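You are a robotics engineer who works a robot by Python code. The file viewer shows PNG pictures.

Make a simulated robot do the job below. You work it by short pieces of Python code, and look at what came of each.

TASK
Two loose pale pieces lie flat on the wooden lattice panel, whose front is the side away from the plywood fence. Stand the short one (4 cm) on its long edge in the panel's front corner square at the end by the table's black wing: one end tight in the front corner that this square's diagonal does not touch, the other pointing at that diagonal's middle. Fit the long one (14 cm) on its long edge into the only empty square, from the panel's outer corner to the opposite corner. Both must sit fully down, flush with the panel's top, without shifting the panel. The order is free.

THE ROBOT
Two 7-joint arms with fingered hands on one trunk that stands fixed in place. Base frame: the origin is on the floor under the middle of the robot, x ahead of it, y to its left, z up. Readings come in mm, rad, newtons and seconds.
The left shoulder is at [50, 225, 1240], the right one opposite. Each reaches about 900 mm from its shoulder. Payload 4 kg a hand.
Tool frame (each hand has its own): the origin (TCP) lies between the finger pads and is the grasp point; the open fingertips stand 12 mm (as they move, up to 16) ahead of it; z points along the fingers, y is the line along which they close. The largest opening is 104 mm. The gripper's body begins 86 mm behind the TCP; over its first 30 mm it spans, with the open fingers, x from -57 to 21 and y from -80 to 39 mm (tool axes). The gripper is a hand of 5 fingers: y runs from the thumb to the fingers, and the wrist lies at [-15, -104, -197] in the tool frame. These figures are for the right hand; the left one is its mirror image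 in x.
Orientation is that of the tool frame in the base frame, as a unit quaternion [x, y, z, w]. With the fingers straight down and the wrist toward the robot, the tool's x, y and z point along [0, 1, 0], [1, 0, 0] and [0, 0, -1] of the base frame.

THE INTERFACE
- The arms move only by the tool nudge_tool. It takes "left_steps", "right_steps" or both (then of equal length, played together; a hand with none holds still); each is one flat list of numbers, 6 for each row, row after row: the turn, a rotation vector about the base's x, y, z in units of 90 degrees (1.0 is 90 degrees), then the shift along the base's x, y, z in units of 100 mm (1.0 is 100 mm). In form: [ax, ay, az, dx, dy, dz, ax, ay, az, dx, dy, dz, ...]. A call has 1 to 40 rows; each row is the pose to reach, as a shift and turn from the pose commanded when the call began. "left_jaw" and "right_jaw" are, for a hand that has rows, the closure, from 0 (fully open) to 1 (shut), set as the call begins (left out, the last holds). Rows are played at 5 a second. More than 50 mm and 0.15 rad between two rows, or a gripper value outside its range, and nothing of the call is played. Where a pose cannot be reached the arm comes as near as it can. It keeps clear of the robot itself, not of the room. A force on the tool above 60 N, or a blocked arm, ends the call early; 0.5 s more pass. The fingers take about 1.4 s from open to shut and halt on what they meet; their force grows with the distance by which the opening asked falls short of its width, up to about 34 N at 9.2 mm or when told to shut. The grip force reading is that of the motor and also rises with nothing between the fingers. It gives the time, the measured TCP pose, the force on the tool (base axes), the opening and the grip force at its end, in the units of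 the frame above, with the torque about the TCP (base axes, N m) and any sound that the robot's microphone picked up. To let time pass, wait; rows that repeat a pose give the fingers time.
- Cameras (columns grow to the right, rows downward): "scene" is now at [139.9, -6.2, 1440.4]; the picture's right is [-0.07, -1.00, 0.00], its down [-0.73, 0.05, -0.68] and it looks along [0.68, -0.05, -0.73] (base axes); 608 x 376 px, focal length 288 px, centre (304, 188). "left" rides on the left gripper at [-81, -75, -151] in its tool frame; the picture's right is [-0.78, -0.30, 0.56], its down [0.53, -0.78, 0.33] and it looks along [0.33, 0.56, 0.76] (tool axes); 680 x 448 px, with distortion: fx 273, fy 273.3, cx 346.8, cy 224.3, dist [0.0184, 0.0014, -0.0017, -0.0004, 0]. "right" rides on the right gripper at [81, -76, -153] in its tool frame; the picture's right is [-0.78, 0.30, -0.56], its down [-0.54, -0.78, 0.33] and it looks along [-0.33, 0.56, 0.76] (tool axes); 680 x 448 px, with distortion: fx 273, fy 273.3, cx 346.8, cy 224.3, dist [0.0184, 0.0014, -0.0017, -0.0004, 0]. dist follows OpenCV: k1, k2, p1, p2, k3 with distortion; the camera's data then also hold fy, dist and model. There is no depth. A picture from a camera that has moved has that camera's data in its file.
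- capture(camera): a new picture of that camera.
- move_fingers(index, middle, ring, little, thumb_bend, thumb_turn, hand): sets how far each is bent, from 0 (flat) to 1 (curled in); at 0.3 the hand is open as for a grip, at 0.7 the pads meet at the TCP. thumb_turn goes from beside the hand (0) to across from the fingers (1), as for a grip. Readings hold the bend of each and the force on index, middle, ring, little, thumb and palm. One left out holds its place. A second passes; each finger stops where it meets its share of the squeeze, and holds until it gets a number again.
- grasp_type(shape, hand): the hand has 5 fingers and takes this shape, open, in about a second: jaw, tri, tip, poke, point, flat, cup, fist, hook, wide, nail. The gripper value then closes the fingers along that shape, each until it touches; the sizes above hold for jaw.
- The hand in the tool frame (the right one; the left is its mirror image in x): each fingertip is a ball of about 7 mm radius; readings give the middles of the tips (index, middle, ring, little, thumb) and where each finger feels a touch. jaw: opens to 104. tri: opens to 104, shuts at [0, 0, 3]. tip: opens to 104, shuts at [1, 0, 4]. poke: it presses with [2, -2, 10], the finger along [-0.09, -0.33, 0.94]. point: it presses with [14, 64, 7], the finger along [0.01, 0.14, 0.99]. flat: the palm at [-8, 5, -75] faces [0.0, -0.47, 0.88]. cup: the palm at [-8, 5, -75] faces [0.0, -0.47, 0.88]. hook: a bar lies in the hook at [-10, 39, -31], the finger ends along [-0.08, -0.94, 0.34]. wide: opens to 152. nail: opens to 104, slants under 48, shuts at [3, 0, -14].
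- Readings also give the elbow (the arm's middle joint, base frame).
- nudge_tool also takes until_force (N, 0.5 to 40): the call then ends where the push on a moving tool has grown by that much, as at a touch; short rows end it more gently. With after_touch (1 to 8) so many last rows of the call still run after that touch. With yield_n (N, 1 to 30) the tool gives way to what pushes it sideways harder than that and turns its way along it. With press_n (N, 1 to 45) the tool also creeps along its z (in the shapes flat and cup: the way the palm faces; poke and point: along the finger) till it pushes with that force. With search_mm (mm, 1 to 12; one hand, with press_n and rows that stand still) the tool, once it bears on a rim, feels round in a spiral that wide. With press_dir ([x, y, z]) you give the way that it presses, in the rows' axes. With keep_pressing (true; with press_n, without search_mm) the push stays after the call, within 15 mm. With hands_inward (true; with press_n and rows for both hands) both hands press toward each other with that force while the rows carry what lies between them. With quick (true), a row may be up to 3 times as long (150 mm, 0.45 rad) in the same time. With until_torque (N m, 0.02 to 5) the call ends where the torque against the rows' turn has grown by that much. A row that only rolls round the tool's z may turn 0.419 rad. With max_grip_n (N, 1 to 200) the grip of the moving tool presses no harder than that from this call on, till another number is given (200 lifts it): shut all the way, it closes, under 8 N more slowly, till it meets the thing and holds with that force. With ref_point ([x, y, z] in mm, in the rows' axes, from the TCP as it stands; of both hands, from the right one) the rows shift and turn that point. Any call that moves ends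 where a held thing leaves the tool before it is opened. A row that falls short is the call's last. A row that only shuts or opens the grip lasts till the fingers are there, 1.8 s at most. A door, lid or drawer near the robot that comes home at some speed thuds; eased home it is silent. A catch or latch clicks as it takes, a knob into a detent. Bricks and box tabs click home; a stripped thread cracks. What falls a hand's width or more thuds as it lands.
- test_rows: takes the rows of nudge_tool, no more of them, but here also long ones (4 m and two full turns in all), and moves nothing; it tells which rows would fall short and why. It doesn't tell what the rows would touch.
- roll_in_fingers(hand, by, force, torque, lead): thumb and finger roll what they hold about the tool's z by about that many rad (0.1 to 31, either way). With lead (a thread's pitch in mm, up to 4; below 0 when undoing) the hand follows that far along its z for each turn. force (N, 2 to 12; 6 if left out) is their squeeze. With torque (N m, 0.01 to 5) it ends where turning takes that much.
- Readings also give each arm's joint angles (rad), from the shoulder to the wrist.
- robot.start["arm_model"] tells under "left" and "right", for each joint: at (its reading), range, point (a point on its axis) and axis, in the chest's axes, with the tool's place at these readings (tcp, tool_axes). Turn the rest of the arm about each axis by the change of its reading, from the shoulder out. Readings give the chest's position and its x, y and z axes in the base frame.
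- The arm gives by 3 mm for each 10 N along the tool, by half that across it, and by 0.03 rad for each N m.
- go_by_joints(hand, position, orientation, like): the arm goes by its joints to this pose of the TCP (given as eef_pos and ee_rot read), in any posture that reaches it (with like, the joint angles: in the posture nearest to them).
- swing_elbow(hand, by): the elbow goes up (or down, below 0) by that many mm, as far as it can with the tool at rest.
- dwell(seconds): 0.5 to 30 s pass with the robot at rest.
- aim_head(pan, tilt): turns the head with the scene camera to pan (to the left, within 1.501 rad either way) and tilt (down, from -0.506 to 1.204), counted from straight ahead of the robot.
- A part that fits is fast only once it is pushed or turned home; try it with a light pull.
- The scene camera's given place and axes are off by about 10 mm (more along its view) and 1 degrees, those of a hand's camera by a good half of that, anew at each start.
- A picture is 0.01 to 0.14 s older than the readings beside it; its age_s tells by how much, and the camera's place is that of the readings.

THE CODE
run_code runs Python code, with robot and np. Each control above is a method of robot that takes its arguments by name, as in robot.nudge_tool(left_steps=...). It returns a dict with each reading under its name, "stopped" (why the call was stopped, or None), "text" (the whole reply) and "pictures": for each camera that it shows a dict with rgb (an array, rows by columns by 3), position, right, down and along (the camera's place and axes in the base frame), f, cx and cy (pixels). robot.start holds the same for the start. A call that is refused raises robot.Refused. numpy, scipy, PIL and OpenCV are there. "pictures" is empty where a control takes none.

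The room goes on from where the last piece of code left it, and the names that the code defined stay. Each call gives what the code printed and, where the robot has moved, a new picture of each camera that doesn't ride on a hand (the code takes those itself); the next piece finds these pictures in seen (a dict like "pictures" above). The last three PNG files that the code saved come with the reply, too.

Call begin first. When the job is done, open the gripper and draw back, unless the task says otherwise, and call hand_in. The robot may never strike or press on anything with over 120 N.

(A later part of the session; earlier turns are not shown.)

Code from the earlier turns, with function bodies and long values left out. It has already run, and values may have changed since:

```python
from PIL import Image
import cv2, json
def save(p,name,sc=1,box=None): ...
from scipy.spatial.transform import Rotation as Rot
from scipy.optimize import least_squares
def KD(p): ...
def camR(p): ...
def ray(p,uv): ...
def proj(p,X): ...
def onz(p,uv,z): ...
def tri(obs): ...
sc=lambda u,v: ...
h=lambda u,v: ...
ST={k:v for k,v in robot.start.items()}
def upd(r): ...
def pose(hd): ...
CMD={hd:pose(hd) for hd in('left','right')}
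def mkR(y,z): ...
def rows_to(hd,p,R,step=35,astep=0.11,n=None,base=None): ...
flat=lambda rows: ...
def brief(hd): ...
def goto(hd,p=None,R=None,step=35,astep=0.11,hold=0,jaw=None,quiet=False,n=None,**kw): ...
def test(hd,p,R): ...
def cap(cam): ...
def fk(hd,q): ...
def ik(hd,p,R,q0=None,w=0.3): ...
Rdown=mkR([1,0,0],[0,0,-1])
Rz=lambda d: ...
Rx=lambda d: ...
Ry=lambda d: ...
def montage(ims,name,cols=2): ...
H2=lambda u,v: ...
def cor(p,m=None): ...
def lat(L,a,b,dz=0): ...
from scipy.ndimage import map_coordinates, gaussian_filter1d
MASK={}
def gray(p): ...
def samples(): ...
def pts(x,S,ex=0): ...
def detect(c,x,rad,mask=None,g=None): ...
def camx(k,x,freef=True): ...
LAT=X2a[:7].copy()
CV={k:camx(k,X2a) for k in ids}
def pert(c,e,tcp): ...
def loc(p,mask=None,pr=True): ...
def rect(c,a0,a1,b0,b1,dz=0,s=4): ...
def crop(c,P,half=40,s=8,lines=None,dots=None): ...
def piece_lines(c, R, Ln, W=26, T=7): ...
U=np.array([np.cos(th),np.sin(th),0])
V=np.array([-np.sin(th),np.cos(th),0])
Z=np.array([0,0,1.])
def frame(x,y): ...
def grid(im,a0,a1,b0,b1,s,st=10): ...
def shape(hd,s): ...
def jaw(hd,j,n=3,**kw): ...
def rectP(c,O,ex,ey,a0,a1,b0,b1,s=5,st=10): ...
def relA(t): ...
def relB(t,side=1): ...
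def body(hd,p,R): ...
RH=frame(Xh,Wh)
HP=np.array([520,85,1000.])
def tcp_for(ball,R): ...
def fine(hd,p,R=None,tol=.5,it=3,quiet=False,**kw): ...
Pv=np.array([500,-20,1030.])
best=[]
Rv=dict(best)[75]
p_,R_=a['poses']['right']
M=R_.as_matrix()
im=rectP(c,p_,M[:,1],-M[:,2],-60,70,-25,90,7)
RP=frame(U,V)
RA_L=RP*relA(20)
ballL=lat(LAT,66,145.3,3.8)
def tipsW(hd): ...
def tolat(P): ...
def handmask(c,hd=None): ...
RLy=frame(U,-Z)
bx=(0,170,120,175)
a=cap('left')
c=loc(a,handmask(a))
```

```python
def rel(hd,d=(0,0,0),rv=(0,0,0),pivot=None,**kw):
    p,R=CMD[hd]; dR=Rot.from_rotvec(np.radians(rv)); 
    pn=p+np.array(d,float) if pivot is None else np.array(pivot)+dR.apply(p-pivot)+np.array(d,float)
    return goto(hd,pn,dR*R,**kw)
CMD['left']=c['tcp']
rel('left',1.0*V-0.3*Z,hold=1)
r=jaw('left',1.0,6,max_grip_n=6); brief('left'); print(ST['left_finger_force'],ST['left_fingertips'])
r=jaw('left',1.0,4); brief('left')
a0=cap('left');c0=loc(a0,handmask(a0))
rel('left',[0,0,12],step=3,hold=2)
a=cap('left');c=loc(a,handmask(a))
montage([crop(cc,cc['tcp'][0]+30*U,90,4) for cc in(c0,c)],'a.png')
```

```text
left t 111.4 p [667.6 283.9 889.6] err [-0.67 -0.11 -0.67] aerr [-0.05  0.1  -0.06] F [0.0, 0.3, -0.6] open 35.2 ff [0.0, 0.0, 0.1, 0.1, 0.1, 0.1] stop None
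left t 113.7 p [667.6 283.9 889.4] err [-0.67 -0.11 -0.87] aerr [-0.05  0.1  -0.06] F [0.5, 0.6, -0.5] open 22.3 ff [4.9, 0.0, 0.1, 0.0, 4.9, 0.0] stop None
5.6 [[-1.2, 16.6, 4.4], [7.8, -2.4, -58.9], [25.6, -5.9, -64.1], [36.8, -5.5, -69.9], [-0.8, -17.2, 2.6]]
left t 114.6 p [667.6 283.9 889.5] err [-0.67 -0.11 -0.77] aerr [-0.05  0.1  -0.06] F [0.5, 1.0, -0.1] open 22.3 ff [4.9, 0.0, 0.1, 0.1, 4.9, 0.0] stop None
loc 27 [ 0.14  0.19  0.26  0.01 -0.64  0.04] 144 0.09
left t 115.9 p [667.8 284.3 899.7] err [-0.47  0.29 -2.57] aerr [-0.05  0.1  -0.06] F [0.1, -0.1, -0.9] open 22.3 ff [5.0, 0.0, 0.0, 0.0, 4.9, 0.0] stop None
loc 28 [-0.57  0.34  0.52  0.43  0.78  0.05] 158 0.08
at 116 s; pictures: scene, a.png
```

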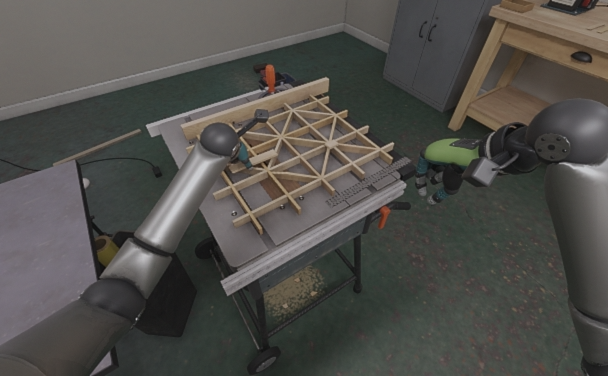

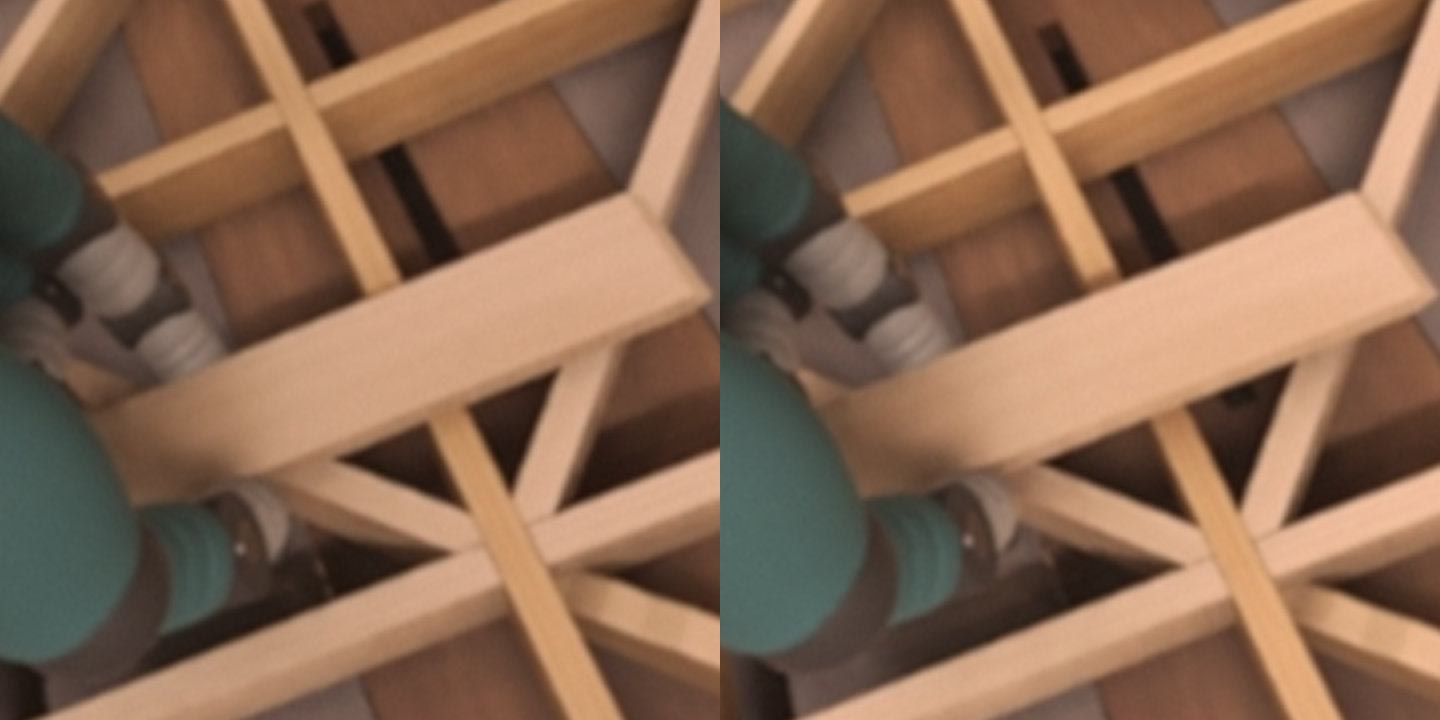

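```python
# piece pose (centre, frame X,W,N) in left tool frame
pt_,Rt_=c0['tcp']; INL=(Rt_.inv().apply(lat(LAT,85.1,145.3,3.5)-pt_),Rt_.inv()*RP)
def piece_from(hd,IN,tcp=None):
    p,R=tcp or pose(hd); return p+R.apply(IN[0]),R*IN[1]
def tcp_from(IN,pc,Rp):
    R=Rp*IN[1].inv(); return pc-R.apply(IN[0]),R
def plines(pc,Rp,Ln): # Rp frame X,W,N
    return piece_lines(pc,Rp*Rot.from_matrix([[1,0,0],[0,0,1],[0,-1,0]]),Ln,24)
rel('left',[0,0,100],step=20)
pA,RA=tcp_from(INL,HP,RH)
print(test('left',pA,RA)[:100])
goto('left',pA,RA,step=25,astep=.08,hold=2)
shape('right','tri');jaw('right',.78,4)
RB=RH*relB(25); pB=tcp_for(HP+RH.apply([14,3,0]),RB)
fine('right',pB-110*RB.apply([0,0,1]),RB,it=1)
fine('right',pB-45*RB.apply([0,0,1]),RB,it=1,step=20)
a=cap('left');b=cap('right');pc,Rp=piece_from('left',INL)
montage([crop(cor(v),HP,120,3,lines=plines(pc,Rp,138)) for v in(a,b)],'a.png');brief('left')
```

```text
left t 117.4 p [ 668.2  284.  1002. ] err [-0.07 -0.01 -0.27] aerr [-0.05  0.1  -0.06] F [0.1, 0.2, 0.2] open 22.3 ff [4.8, 0.0, 0.1, 0.0, 5.0, 0.0] stop None
every row is in reach
left fingertips at the last pose, as now bent (base frame): [[537.0, 84.0, 101
left t 123.3 p [ 534.7   95.5 1004.1] err [-1.26 -0.57 -1.17] aerr [ 0.07 -0.29  0.03] F [-0.2, 0.6, 0.2] open 22.4 ff [4.7, 0.0, 0.1, 0.0, 4.9, 0.0] stop None
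right t 130.1 p [ 480.4   -4.9 1077.2] err [-1.11 -2.17  0.43] aerr [ 0.21 -0.38 -0.48] F [-0.6, 0.1, -0.5] open 22.3 ff [0.1, 0.0, 0.0, 0.1, 0.0, 0.0] stop None
right t 131.4 p [ 496.8   44.  1033.4] err [0.04 1.13 0.37] aerr [-0.04  0.24  0.09] F [-0.1, -0.6, 0.7] open 22.3 ff [0.0, 0.1, 0.0, 0.0, 0.0, 0.0] stop None
left t 131.4 p [ 534.8   95.6 1004.1] err [-1.16 -0.47 -1.17] aerr [ 0.17 -0.23  0.13] F [0.1, -0.4, 0.5] open 22.4 ff [4.9, 0.1, 0.0, 0.0, 4.9, 0.0] stop None
at 131 s; pictures: scene, a.png
```

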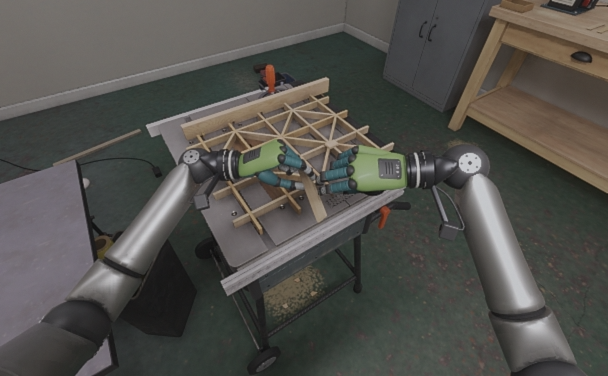

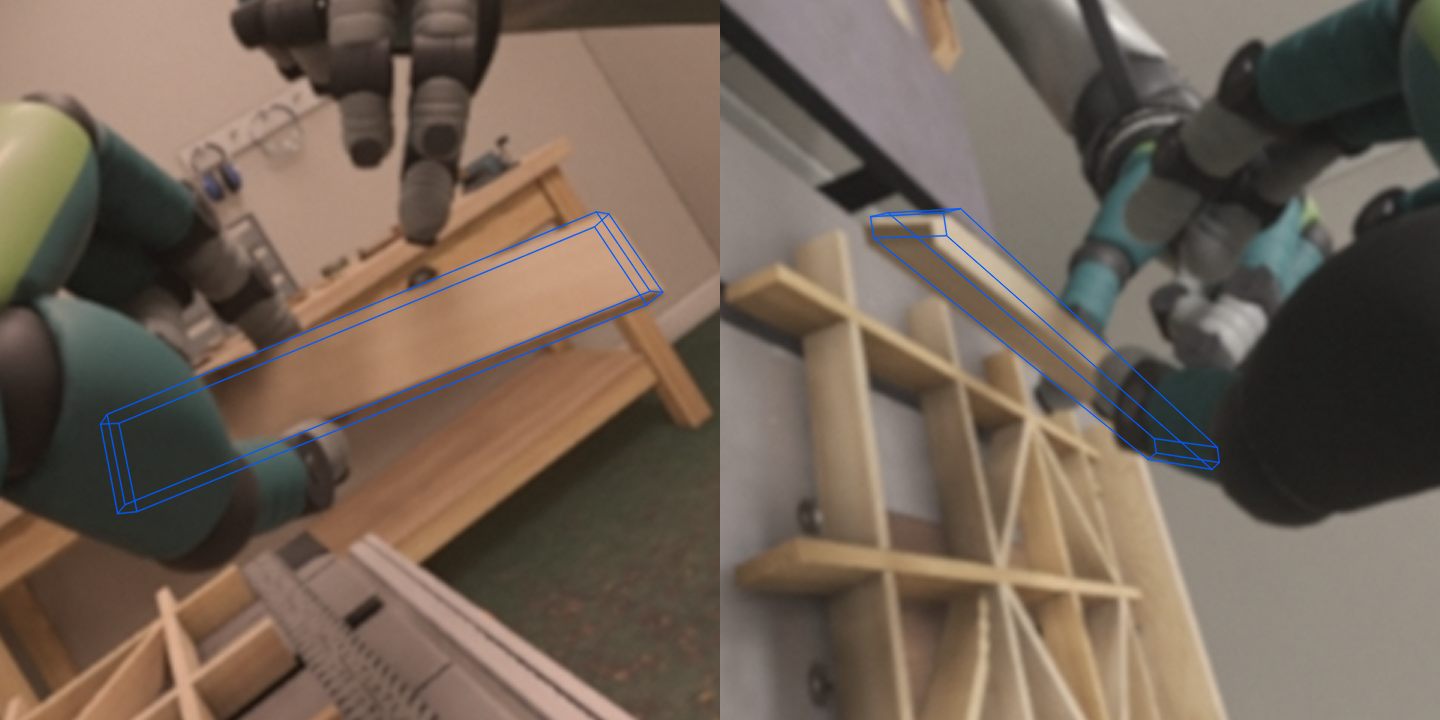

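```python
RB=Rp*relB(25); pB=tcp_for(pc+Rp.apply([14,3,-0.3]),RB)
goto('right',pB-12*RB.apply([0,0,1]),RB,step=8,hold=1,until_force=4)
goto('right',pB,RB,step=4,hold=2,until_force=4)
a=cap('left');b=cap('right');pc,Rp=piece_from('left',INL)
print(Rp.inv().apply(tipsW('right')-pc)[[0,1,4]],ST['left_finger forces'])
montage([crop(cor(v),HP,90,4,lines=plines(pc,Rp,138)) for v in(a,b)],'a.png')
```

```text
right t 133.2 p [ 504.    64.9 1009.2] err [ 0.47 -0.35 -0.06] aerr [-0.07  0.42 -0.17] F [0.2, 0.3, -0.2] open 22.3 ff [0.1, 0.1, 0.0, 0.0, 0.1, 0.1] stop None
right t 134.3 p [ 507.4   73.3 1001.5] err [ 1.04 -0.39  0.28] aerr [-0.21  0.47 -0.05] F [0.5, 0.1, 0.2] open 22.3 ff [0.1, 0.0, 0.0, 0.1, 0.0, 0.0] stop None
[[ 21.5   -1.44  17.45]
 [  4.66   6.93  16.65]
 [ 13.74   4.18 -19.3 ]] [4.7, 0.0, 0.1, 0.1, 4.9, 0.1]
at 134 s; pictures: scene, a.png
```

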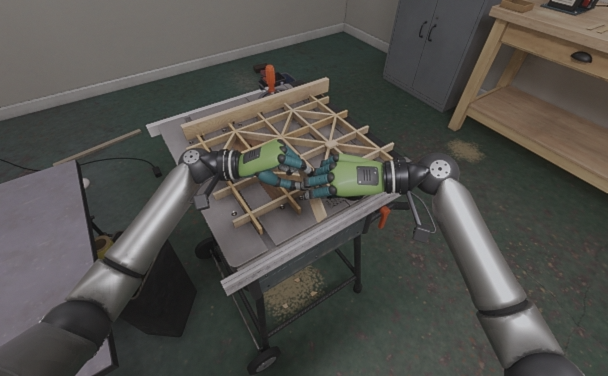

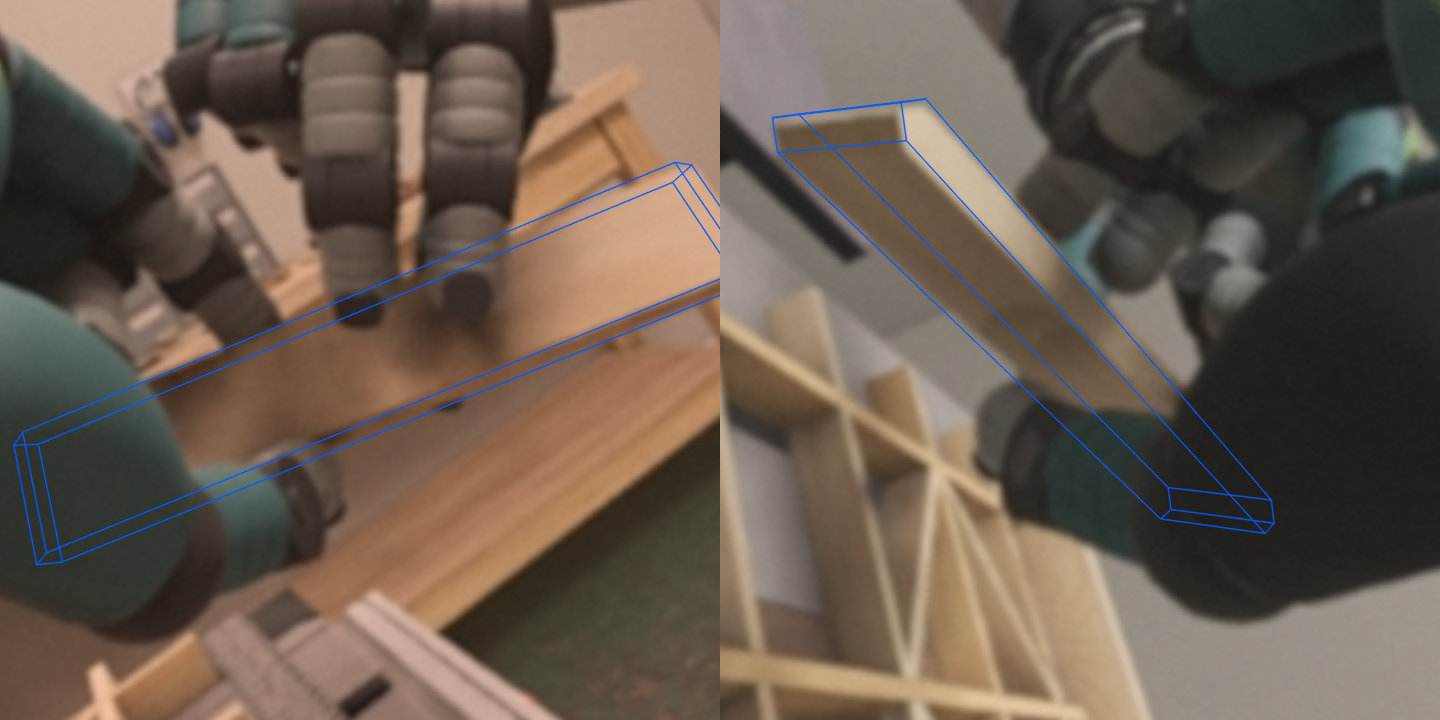

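```python
rel('right',Rp.apply([0,-0.5,0.5]),hold=1)
jaw('right',1.0,6,max_grip_n=8); brief('right');brief('left');print(ST['right_fingertips'])
a=cap('left');b=cap('right');pc,Rp=piece_from('left',INL)
print(Rp.inv().apply(tipsW('right')-pc)[[0,1,4]])
montage([crop(cor(v),HP,90,4,lines=plines(pc,Rp,138)) for v in(a,b)],'a.png')
```

```text
right t 134.8 p [ 507.6   74.9 1000.1] err [ 1.54  0.58 -1.  ] aerr [-0.17  0.4  -0.19] F [0.1, -0.4, -0.3] open 22.3 ff [0.1, 0.1, 0.1, 0.0, 0.1, 0.0] stop None
right t 136.9 p [ 507.5   75.  1000.3] err [ 1.44  0.68 -0.8 ] aerr [-0.21  0.47 -0.05] F [-0.8, 0.7, 1.1] open 1.0 ff [3.5, 5.7, 0.0, 0.1, 8.4, 0.0] stop None
left t 136.9 p [ 534.9   95.5 1003.9] err [-1.06 -0.57 -1.37] aerr [ 0.17 -0.23  0.13] F [0.1, 0.0, -1.5] open 22.3 ff [4.7, 0.0, 0.1, 0.0, 5.1, 0.0] stop None
[[9.3, 8.3, 3.9], [-8.5, 10.1, 3.9], [-24.3, -7.2, -63.2], [-35.8, -7.2, -67.7], [-0.1, -8.7, 2.9]]
[[20.86 -2.38  8.13]
 [ 4.67  5.03  9.83]
 [12.83  2.44 -8.92]]
at 137 s; pictures: scene, a.png
```

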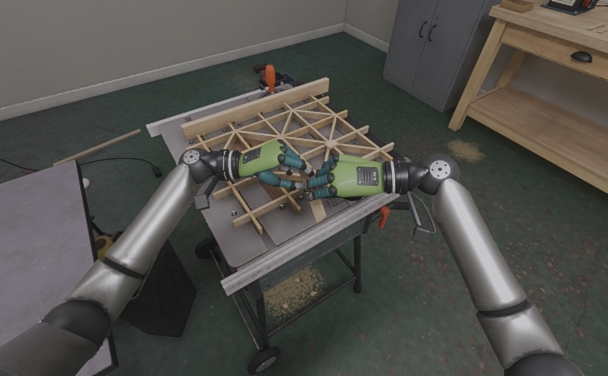

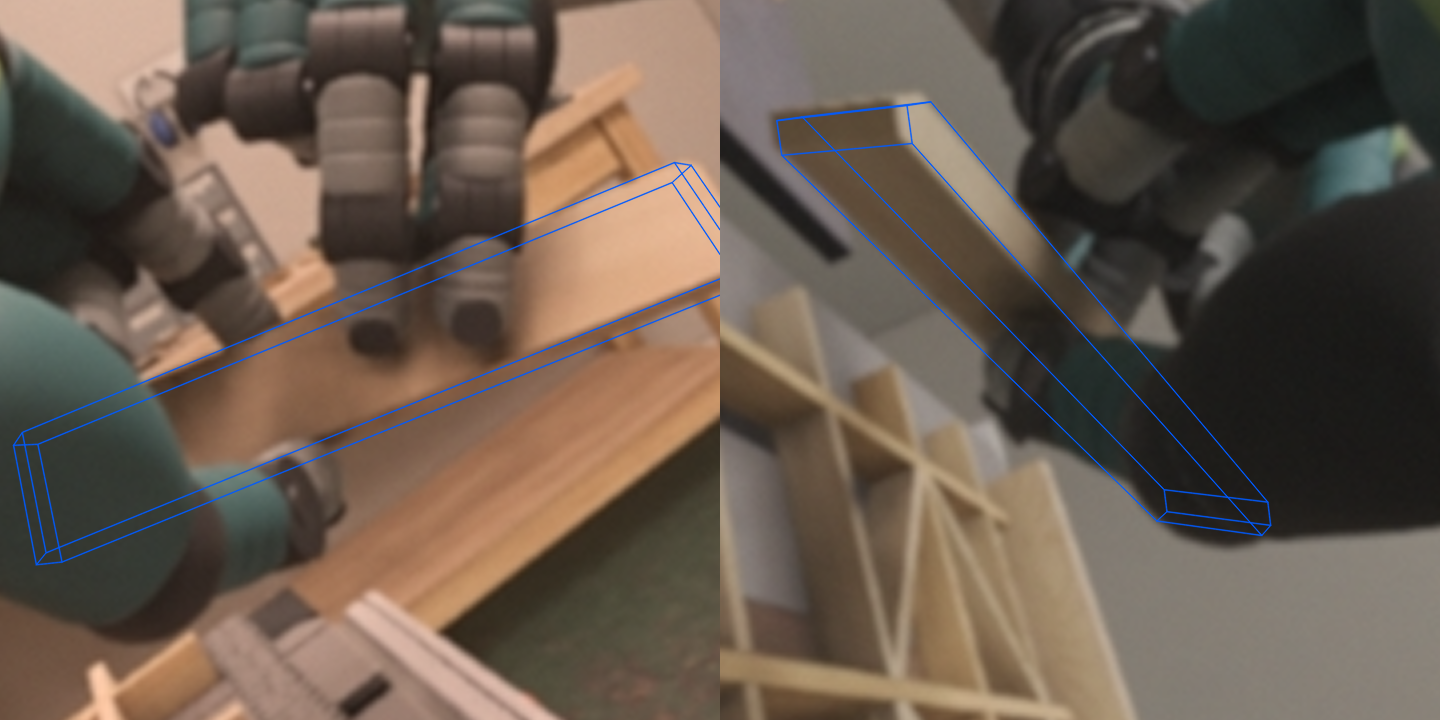

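```python
pr_,Rr_=pose('right'); INR=(Rr_.inv().apply(pc-pr_),Rr_.inv()*Rp)
jaw('left',.68,4); brief('left')
rel('left',-40*RA.apply([0,0,1]),step=8,hold=1); brief('right')
a=cap('left');b=cap('right');pc,Rp=piece_from('right',INR)
montage([crop(cor(v),HP,100,4,lines=plines(pc,Rp,138)) for v in(a,b)],'a.png')
```

```text
left t 139.0 p [ 534.8   95.6 1004.1] err [-1.16 -0.47 -1.17] aerr [ 0.17 -0.23  0.13] F [-0.7, 1.0, -0.5] open 34.7 ff [0.0, 0.1, 0.1, 0.1, 0.0, 0.1] stop None
left t 140.6 p [ 531.7  128.5 1028.2] err [ 0.82  0.22 -0.25] aerr [ 0.17 -0.23  0.13] F [-0.1, -0.3, 0.1] open 34.8 ff [0.0, 0.0, 0.0, 0.0, 0.0, 0.0] stop None
right t 140.6 p [ 507.6   75.  1000.1] err [ 1.54  0.68 -1.  ] aerr [-0.17  0.4  -0.19] F [-0.1, 0.4, 0.9] open 1.1 ff [2.8, 5.4, 0.0, 0.0, 8.2, 0.1] stop None
at 141 s; pictures: scene, a.png
```

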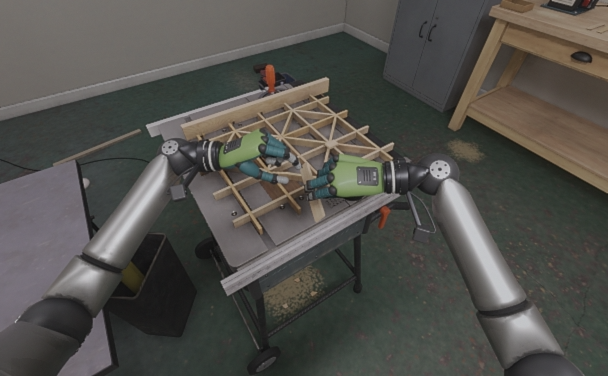

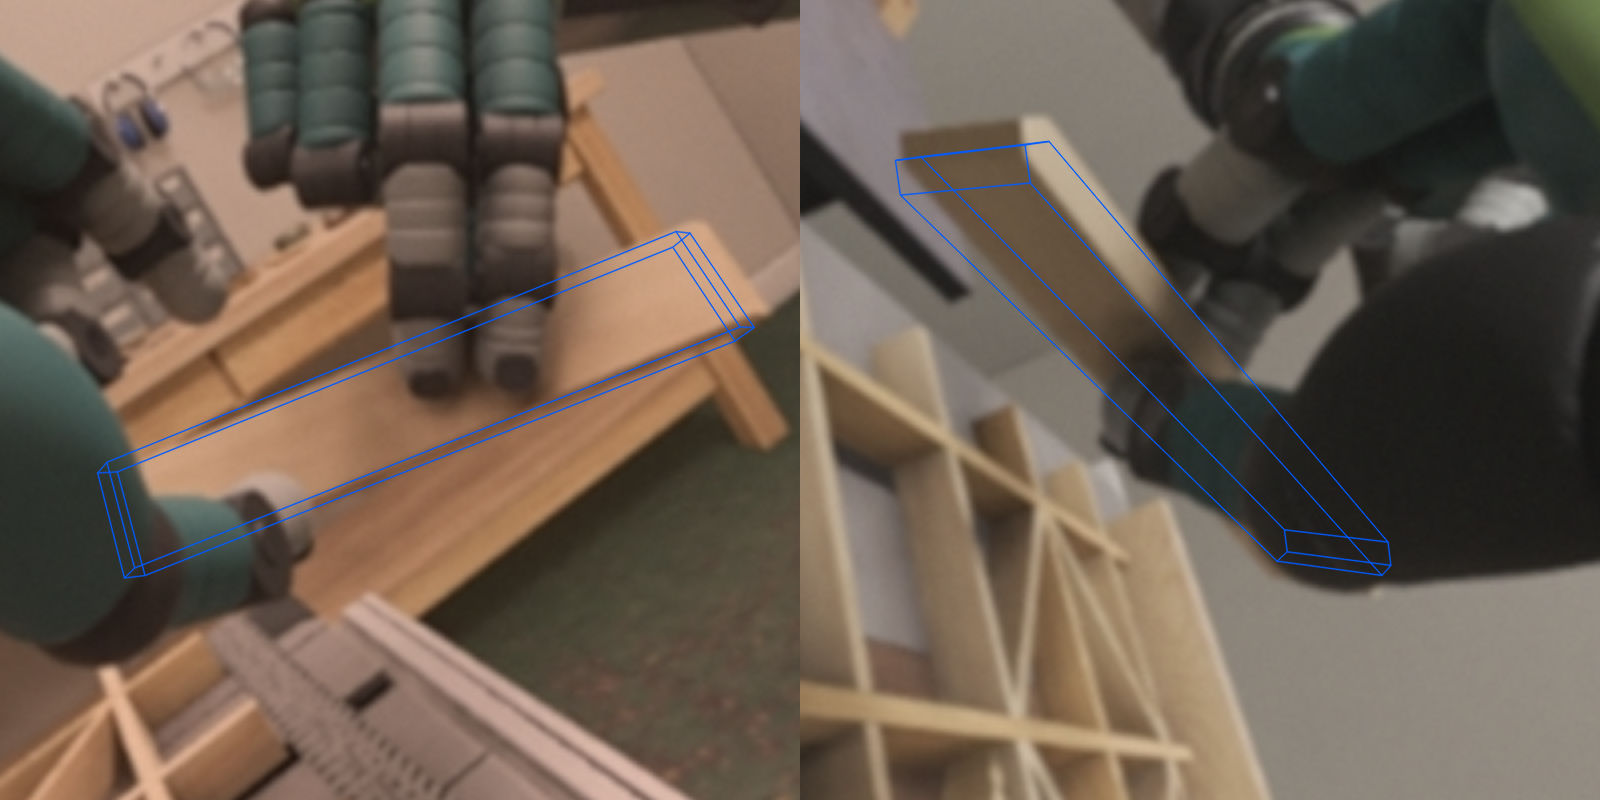

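```python
INR=(INR[0],INR[1]*Rot.from_euler('y',-4,degrees=True))
DG=(U+V)/np.sqrt(2)
RT=frame(-DG,Z); NT=RT.apply([0,0,1])
CL=lat(LAT,53,53,-12)
Robs=Ry(-18)*mkR([0,-1,0],[0,0,-1])
rel('left',-50*RA.apply([0,0,1]),step=25)
print(test('left',[680,330,1000],Robs)[:60])
goto('left',[660,340,1020],Robs,hold=1)
jaw('left',.9,3)
pB,RB=tcp_from(INR,CL+[0,0,100],RT)
print(test('right',pB,RB)[:60]); pB2,_=tcp_from(INR,CL,RT);print(test('right',pB2,RB)[:60])
goto('right',pB,RB,step=20,astep=.08,hold=1)
goto('right',pB-[0,0,55],RB,step=12,hold=2)
print(ST['right_joint angles'],ST['right_elbow'])
goto('left',[675,330,950],Robs,step=20,hold=2)
a=cap('left');b=cap('right');pc,Rp=piece_from('right',INR)
montage([crop(cor(v),pc,130,3,lines=plines(pc,Rp,138)) for v in(a,b)],'a.png')
```

```text
left t 141.6 p [ 523.5  168.4 1058.4] err [-1.04 -0.13  0.98] aerr [ 0.26 -0.17 -0.02] F [-0.3, 0.4, 0.1] open 34.8 ff [0.1, 0.0, 0.0, 0.0, 0.0, 0.1] stop None
every row is in reach
left fingertips at the last pose, as n
left t 144.2 p [ 656.9  342.  1017.5] err [-3.1  2.  -2.5] aerr [ 0.36  0.05 -0.06] F [0.8, -0.4, 0.2] open 34.8 ff [0.0, 0.0, 0.1, 0.0, 0.0, 0.0] stop None
every row is in reach
right fingertips at the last pose, as 
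every row is in reach
right fingertips at the last pose, as 
right t 148.4 p [579.  227.4 974.7] err [-0.    0.76 -1.23] aerr [0.18 0.46 0.1 ] F [0.0, 0.9, 0.5] open 1.0 ff [2.8, 5.3, 0.0, 0.0, 8.0, 0.0] stop None
right t 149.9 p [580.1 227.3 920.7] err [ 1.1   0.66 -0.23] aerr [0.18 0.35 0.1 ] F [0.1, 0.2, 0.2] open 1.0 ff [2.7, 5.4, 0.0, 0.0, 8.1, 0.0] stop None
[1.14, -0.087, -1.328, 1.127, 1.051, -0.864, -0.618] [367.9, -176.8, 1094.0]
left t 151.5 p [677.3 329.4 951.2] err [ 2.3 -0.6  1.2] aerr [-0.23  0.05 -0.04] F [-0.8, -0.5, 0.0] open 9.5 ff [0.0, 0.0, 0.1, 0.0, 0.0, 0.0] stop None
at 152 s; pictures: scene, a.png
```

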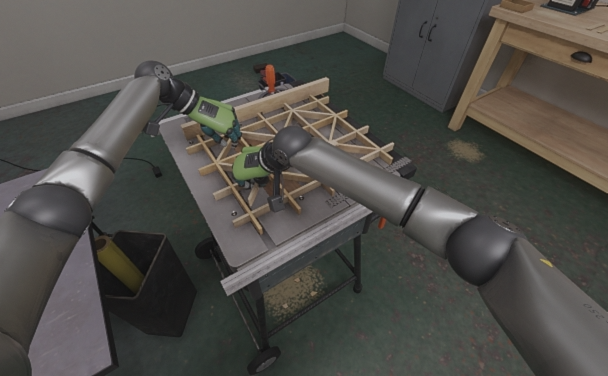

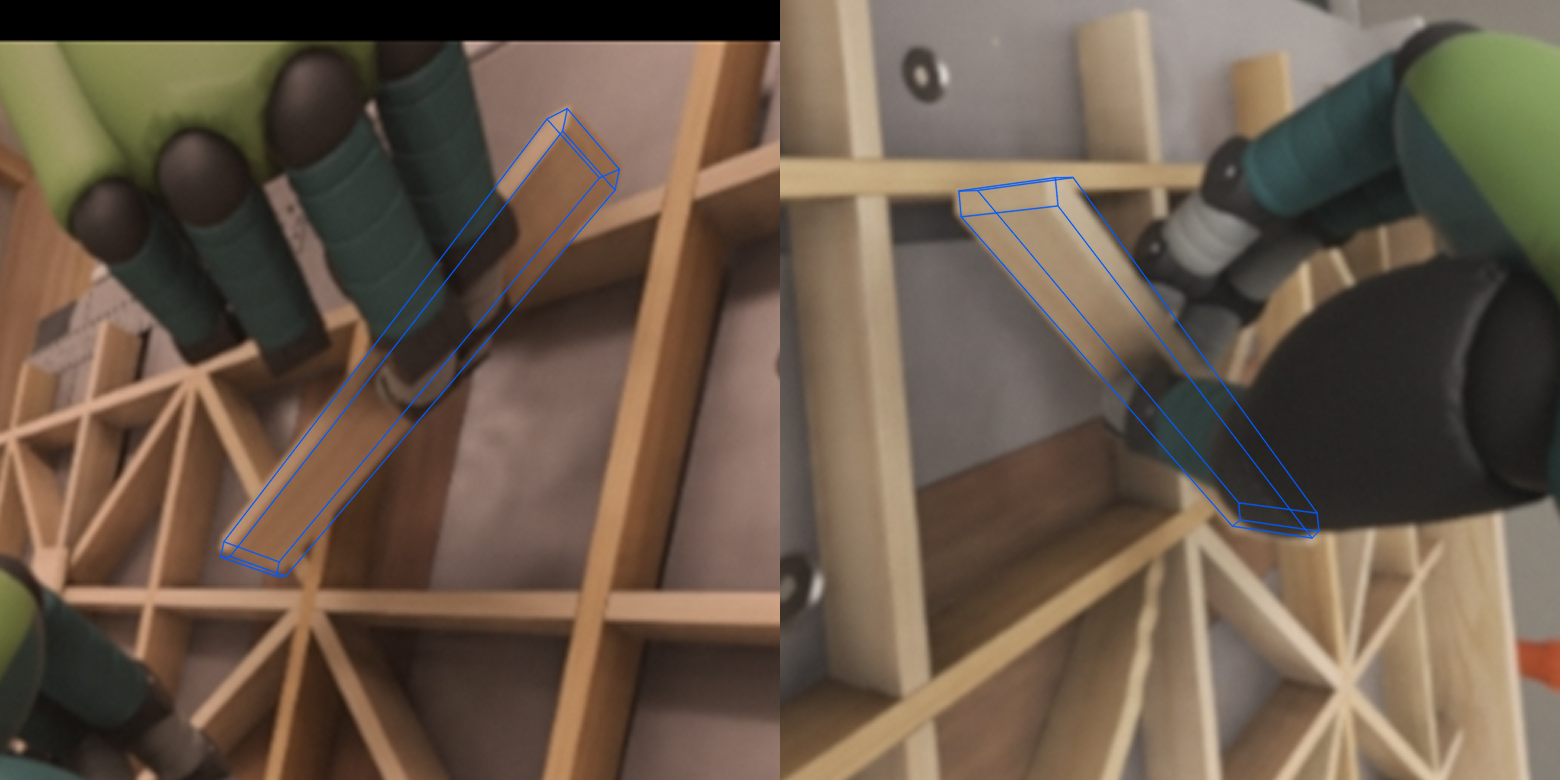

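```python
def woodmask(c):
    f=cv2.GaussianBlur(c['rgb'].astype(np.float32),(0,0),.8); r_,g_,b_=f[...,0],f[...,1],f[...,2]
    hand=(g_>r_*0.99)&(g_>b_*1.06)&(g_>r_+3)|(r_<62)
    return ~cv2.dilate(hand.astype(np.uint8),np.ones((5,5),np.uint8)).astype(bool)
def fingermask(c,hands=('left','right')):
    m=np.ones(c['rgb'].shape[:2],np.uint8)
    for hd in hands:
        p,R=c['poses'][hd]; t=c['tips'][hd]
        for k in range(5):
            if t[k][2]<-30: continue
            sg=-1 if k==4 else 1
            ch=[t[k],t[k]+[0,sg*9,-14],t[k]+[0,sg*19,-37],t[k]+[0,sg*20,-80]]
            for a_,b_ in zip(ch[:-1],ch[1:]):
                for f in np.linspace(0,1,6):
                    P=p+R.apply(a_+(b_-a_)*f); dep=(P-c['position'])@c['along']
                    if dep<40: continue
                    u,v=proj(c,P)[0]
                    if abs(u)<2000 and abs(v)<2000: cv2.circle(m,(int(u),int(v)),int(10.5*c['f']/dep*(np.linalg.norm(P-c['position'])/dep))+1,0,-1)
    return m
def pverts(Ln,W=24,T=7):
    h=Ln/2;t=T/2
    poly=np.array([(-h,0),(-h+t,t),(h-t,t),(h,0),(h-t,-t),(-h+t,-t)])
    return np.array([[x,w,n] for w in(-W/2,W/2) for x,n in poly])
FACES=[[0,1,2,3,4,5],[6,7,8,9,10,11]]+[[i,(i+1)%6,(i+1)%6+6,i+6] for i in range(6)]
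EDG={}
for fi,F in enumerate(FACES):
    for i in range(len(F)): EDG.setdefault(tuple(sorted((F[i],F[(i+1)%len(F)]))),[]).append(fi)
def vis_edges(c,pc,Rp,dims):
    Vl=pverts(*dims);P=pc+Rp.apply(Vl);vis=[]
    for F in FACES:
        n=np.cross(P[F[1]]-P[F[0]],P[F[2]]-P[F[1]]);n/=np.linalg.norm(n);m=P[F].mean(0)
        if n@(m-pc)<0:n=-n
        d=c['position']-m; vis.append(n@d/np.linalg.norm(d))
    return [(e,sum(vis[f]>0 for f in fs),min(abs(vis[f]) for f in fs)) for e,fs in EDG.items() if any(vis[f]>0 for f in fs)]
def hullmask(c,pc,Rp,dims,gr=5):
    m=np.zeros(c['rgb'].shape[:2],np.uint8);cv2.fillConvexPoly(m,cv2.convexHull(proj(c,pc+Rp.apply(pverts(*dims))).astype(np.int32)),1)
    return 1-cv2.dilate(m,np.ones((2*gr+1,2*gr+1),np.uint8))
def loc2(v,pieces=(),pr=True):
    c=cor(v); m=MASK[v['cam']]&woodmask(c)&fingermask(c)
    for pc,Rp,dims in pieces:m=m&hullmask(c,pc,Rp,dims)
    return loc(v,m.astype(np.uint8),pr)
def pdetect(c,pc,Rp,dims,rad,zmin=None):
    if 'pm' not in c: c['pm']=woodmask(c)&fingermask(c).astype(bool)&MASK[c['cam']].astype(bool)
    m=c['pm'];P=pc+Rp.apply(pverts(*dims));out=[];d=np.arange(-rad-1,rad+1.01,.25);im=c['rgb'].astype(float)
    for (i,j),nv,_ in vis_edges(c,pc,Rp,dims):
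        q=proj(c,P[[i,j]]);Lp=np.linalg.norm(q[1]-q[0])
        if Lp<7:continue
        for f in np.linspace(3.5/Lp,1-3.5/Lp,max(1,int((Lp-4)/4))):
            Q=P[i]+f*(P[j]-P[i])
            if zmin is not None and Q[2]<zmin:continue
            uv,u2=proj(c,np.array([Q,Q+.01*(P[j]-P[i])]));t=u2-uv;t/=np.linalg.norm(t);n=np.array([-t[1],t[0]]);u,v=uv
            if not(0<=u<679 and 0<=v<447) or not m[int(v),int(u)]:continue
            g=[gaussian_filter1d(np.mean([map_coordinates(im[...,ch],[v+d*n[1]+a*t[1],u+d*n[0]+a*t[0]],order=1,mode='nearest') for a in(-1.5,0,1.5)],0),2,order=1)*4 for ch in range(3)]
            gr=np.sqrt(np.mean(np.square(g),0));k=4+np.argmax(gr[4:-4])
            if gr[k]<3 or k in(4,len(d)-5):continue
            dd=d[k]+.125*(gr[k-1]-gr[k+1])/(gr[k-1]-2*gr[k]+gr[k+1])
            out.append(np.r_[i,j,f,uv+dd*n,n,gr[k]])
    return np.array(out).reshape(-1,8)
def fitpiece(cams,pc,Rp,dims,rads=(3,2,1.5),free=False,zmin=None,w=(3,50),pr=True):
    dims=np.array(dims,float)
    def un(x): return pc+x[:3],Rot.from_rotvec(x[3:6]/1000)*Rp,dims+(x[6:9] if free else 0)
    x=np.zeros(9)
    for rad in rads:
        D=[pdetect(c,*un(x),rad,zmin) for c in cams]
        def f(x):
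            p_,R_,dm=un(x);P=p_+R_.apply(pverts(*dm));o=[]
            for c,d in zip(cams,D):
                if not len(d):continue
                i=d[:,0].astype(int);j=d[:,1].astype(int);Q=P[i]+d[:,2:3]*(P[j]-P[i])
                o.append(((proj(c,Q)-d[:,3:5])*d[:,5:7]).sum(1))
            return np.r_[np.concatenate(o),x[:3]/w[0]*.3,x[3:6]/w[1]*.3,x[6:9]/3]
        s_=least_squares(f,x,loss='cauchy',f_scale=.35);x=s_.x
    if pr:print('fit',x,[len(d) for d in D],round(np.median(np.abs(s_.fun)),2),'sd',.3*np.sqrt(np.diag(np.linalg.pinv(s_.jac.T@s_.jac))))
    return un(x)
def vlines(c,pc,Rp,dims):
    P=pc+Rp.apply(pverts(*dims));return [(P[i],P[j]) for (i,j),_,_ in vis_edges(c,pc,Rp,dims)]
DL=(138,24,7)
cams=[loc2(v,[(pc,Rp,DL)]) for v in(a,b)]
for p_,R_ in[([700,320,950],Rz(-15)*Ry(-22)*mkR([0,-1,0],[0,0,-1])),([590,350,930],Rz(20)*Ry(-5)*mkR([0,-1,0],[0,0,-1]))]:
    print(ik('left',np.array(p_),R_)[1:],body('left',np.array(p_),R_).round().tolist())
print(body('right',*pose('right')).round().tolist())
f1=fitpiece(cams,pc,Rp,DL);f2=fitpiece(cams,pc,Rp,DL,free=True)
montage([crop(c,pc,110,4,lines=vlines(c,*f1)) for c in cams],'a.png')
```

```text
loc 37 [-0.84  0.47  0.85  0.73 -0.54  1.26] 97 0.11
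loc 38 [-0.5  -0.96 -0.75 -0.32 -2.12  0.7 ] 44 0.13
(np.float64(0.0011356997551698446), np.float64(0.45052305166629947)) [[592.0, 428.0, 1062.0], [669.0, 436.0, 1138.0], [687.0, 344.0, 1050.0]]
(np.float64(0.0006925876999034371), np.float64(0.6471914101825815)) [[476.0, 389.0, 1075.0], [552.0, 447.0, 1128.0], [594.0, 373.0, 1031.0]]
[[448.0, 143.0, 1027.0], [519.0, 119.0, 1106.0], [558.0, 206.0, 1020.0]]
fit [ -1.76  -1.83  -0.22  -7.28 -11.7   -3.9    0.     0.     0.  ] [84, 23] 0.1 sd [0.06 0.11 0.1  5.38 2.37 2.6  0.9  0.9  0.9 ]
fit [-1.22 -2.28 -0.55 29.99 -9.01 -8.49  1.52 -0.79  0.32] [86, 31] 0.12 sd [0.18 0.11 0.1  4.34 2.   2.35 0.36 0.1  0.11]
at 152 s; pictures: a.png
```

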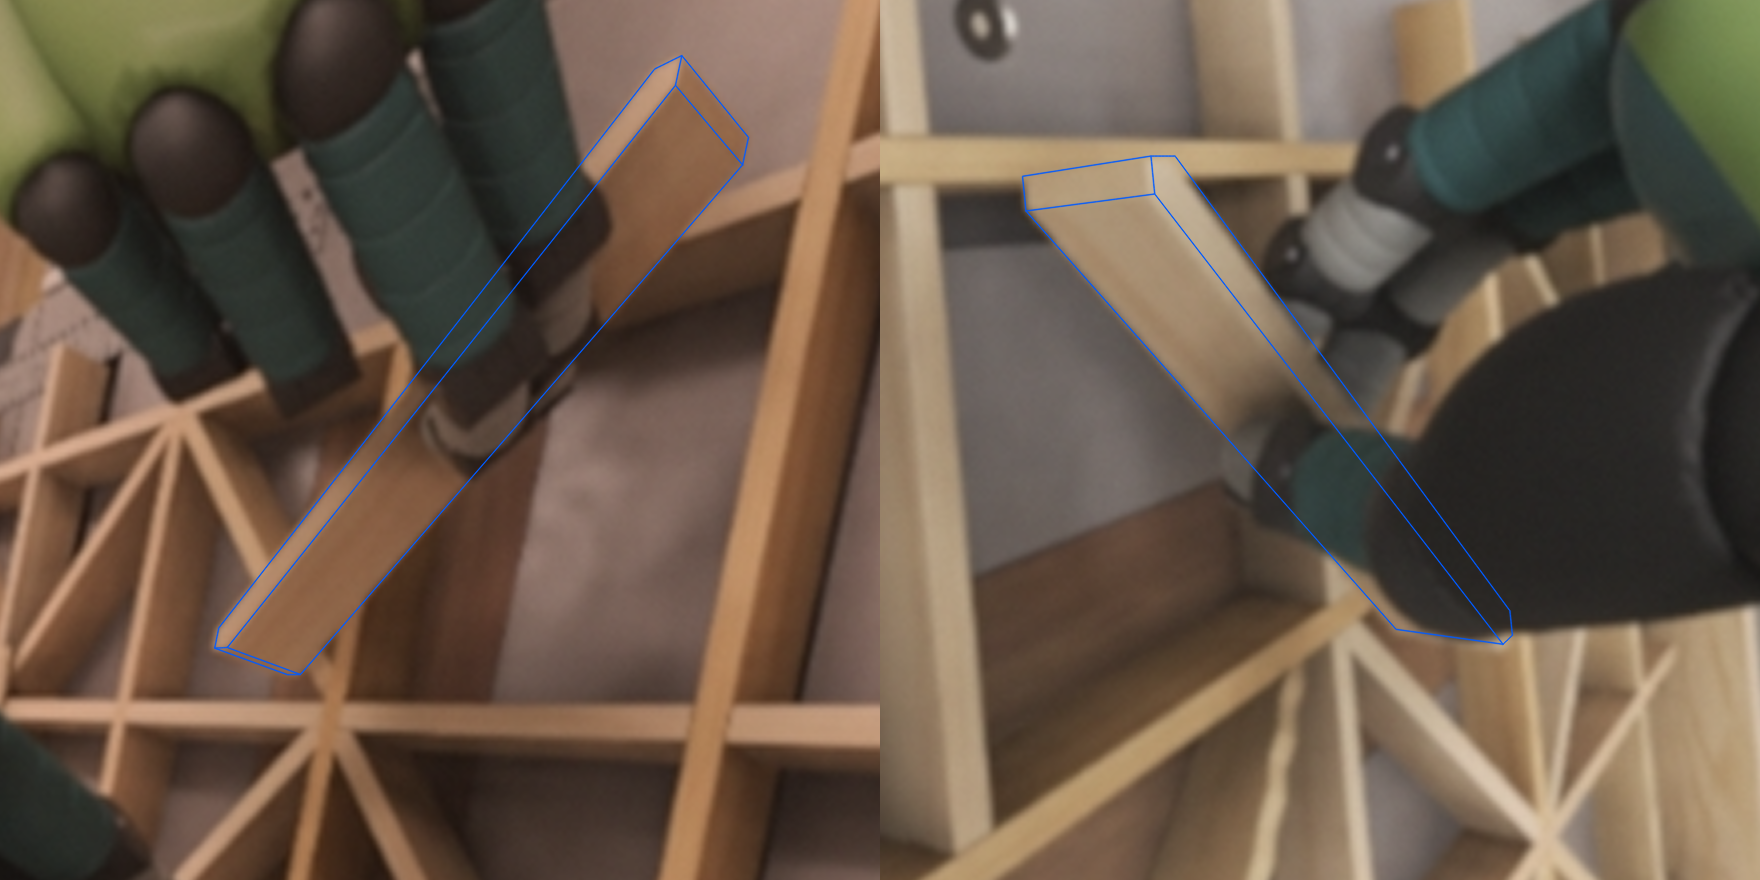

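```python
Rl=mkR([0,-1,0],[0,0,-1])
vs=[]
for p_,R_ in[([650,320,935],Rx(-25)*Ry(-10)*Rl),([570,345,935],Rz(25)*Ry(-5)*Rl),([720,320,960],Rz(-20)*Ry(-25)*Rl)]:
    goto('left',p_,R_,step=25,hold=2); vs.append(cap('left'))
cams+=[loc2(v,[(f1[0],f1[1],DL)]) for v in vs]
f2=fitpiece(cams,f1[0],f1[1],DL,free=True,rads=(2,2,1.5,1.2))
print(f2[2])
montage([crop(c,pc,100,4,lines=vlines(c,*f2)) for c in cams[1:]],'a.png')
```

```text
left t 153.0 p [651.8 319.9 936.6] err [ 1.8 -0.1  1.6] aerr [-0.04 -0.46 -0.  ] F [0.9, -0.8, -0.2] open 9.5 ff [0.0, 0.0, 0.0, 0.1, 0.1, 0.0] stop None
left t 154.9 p [570.5 343.6 938. ] err [ 0.5 -1.4  3. ] aerr [ 0.27 -0.34 -0.26] F [0.4, 0.2, 0.2] open 9.5 ff [0.0, 0.0, 0.0, 0.0, 0.1, 0.0] stop None
left t 157.4 p [720.1 318.4 962.6] err [ 0.1 -1.6  2.6] aerr [ 0.06 -0.23 -0.15] F [-0.2, 0.3, 0.5] open 9.5 ff [0.0, 0.0, 0.0, 0.1, 0.0, 0.0] stop None
loc 39 [-0.03  0.56  0.63  0.38 -0.23  1.19] 72 0.09
loc 40 [-0.66  0.44  0.12  0.93 -0.22  0.05] 50 0.08
loc 41 [-1.66  0.28 -0.59  0.97  1.09  0.87] 116 0.1
fit [ 0.64 -0.49 -0.4  36.52  3.55 -5.75  1.44 -0.8   0.34] [83, 31, 74, 38, 67] 0.12 sd [0.09 0.08 0.06 3.72 1.25 1.66 0.18 0.07 0.08]
[139.44  23.2    7.34]
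at 157 s; pictures: scene, a.png
```

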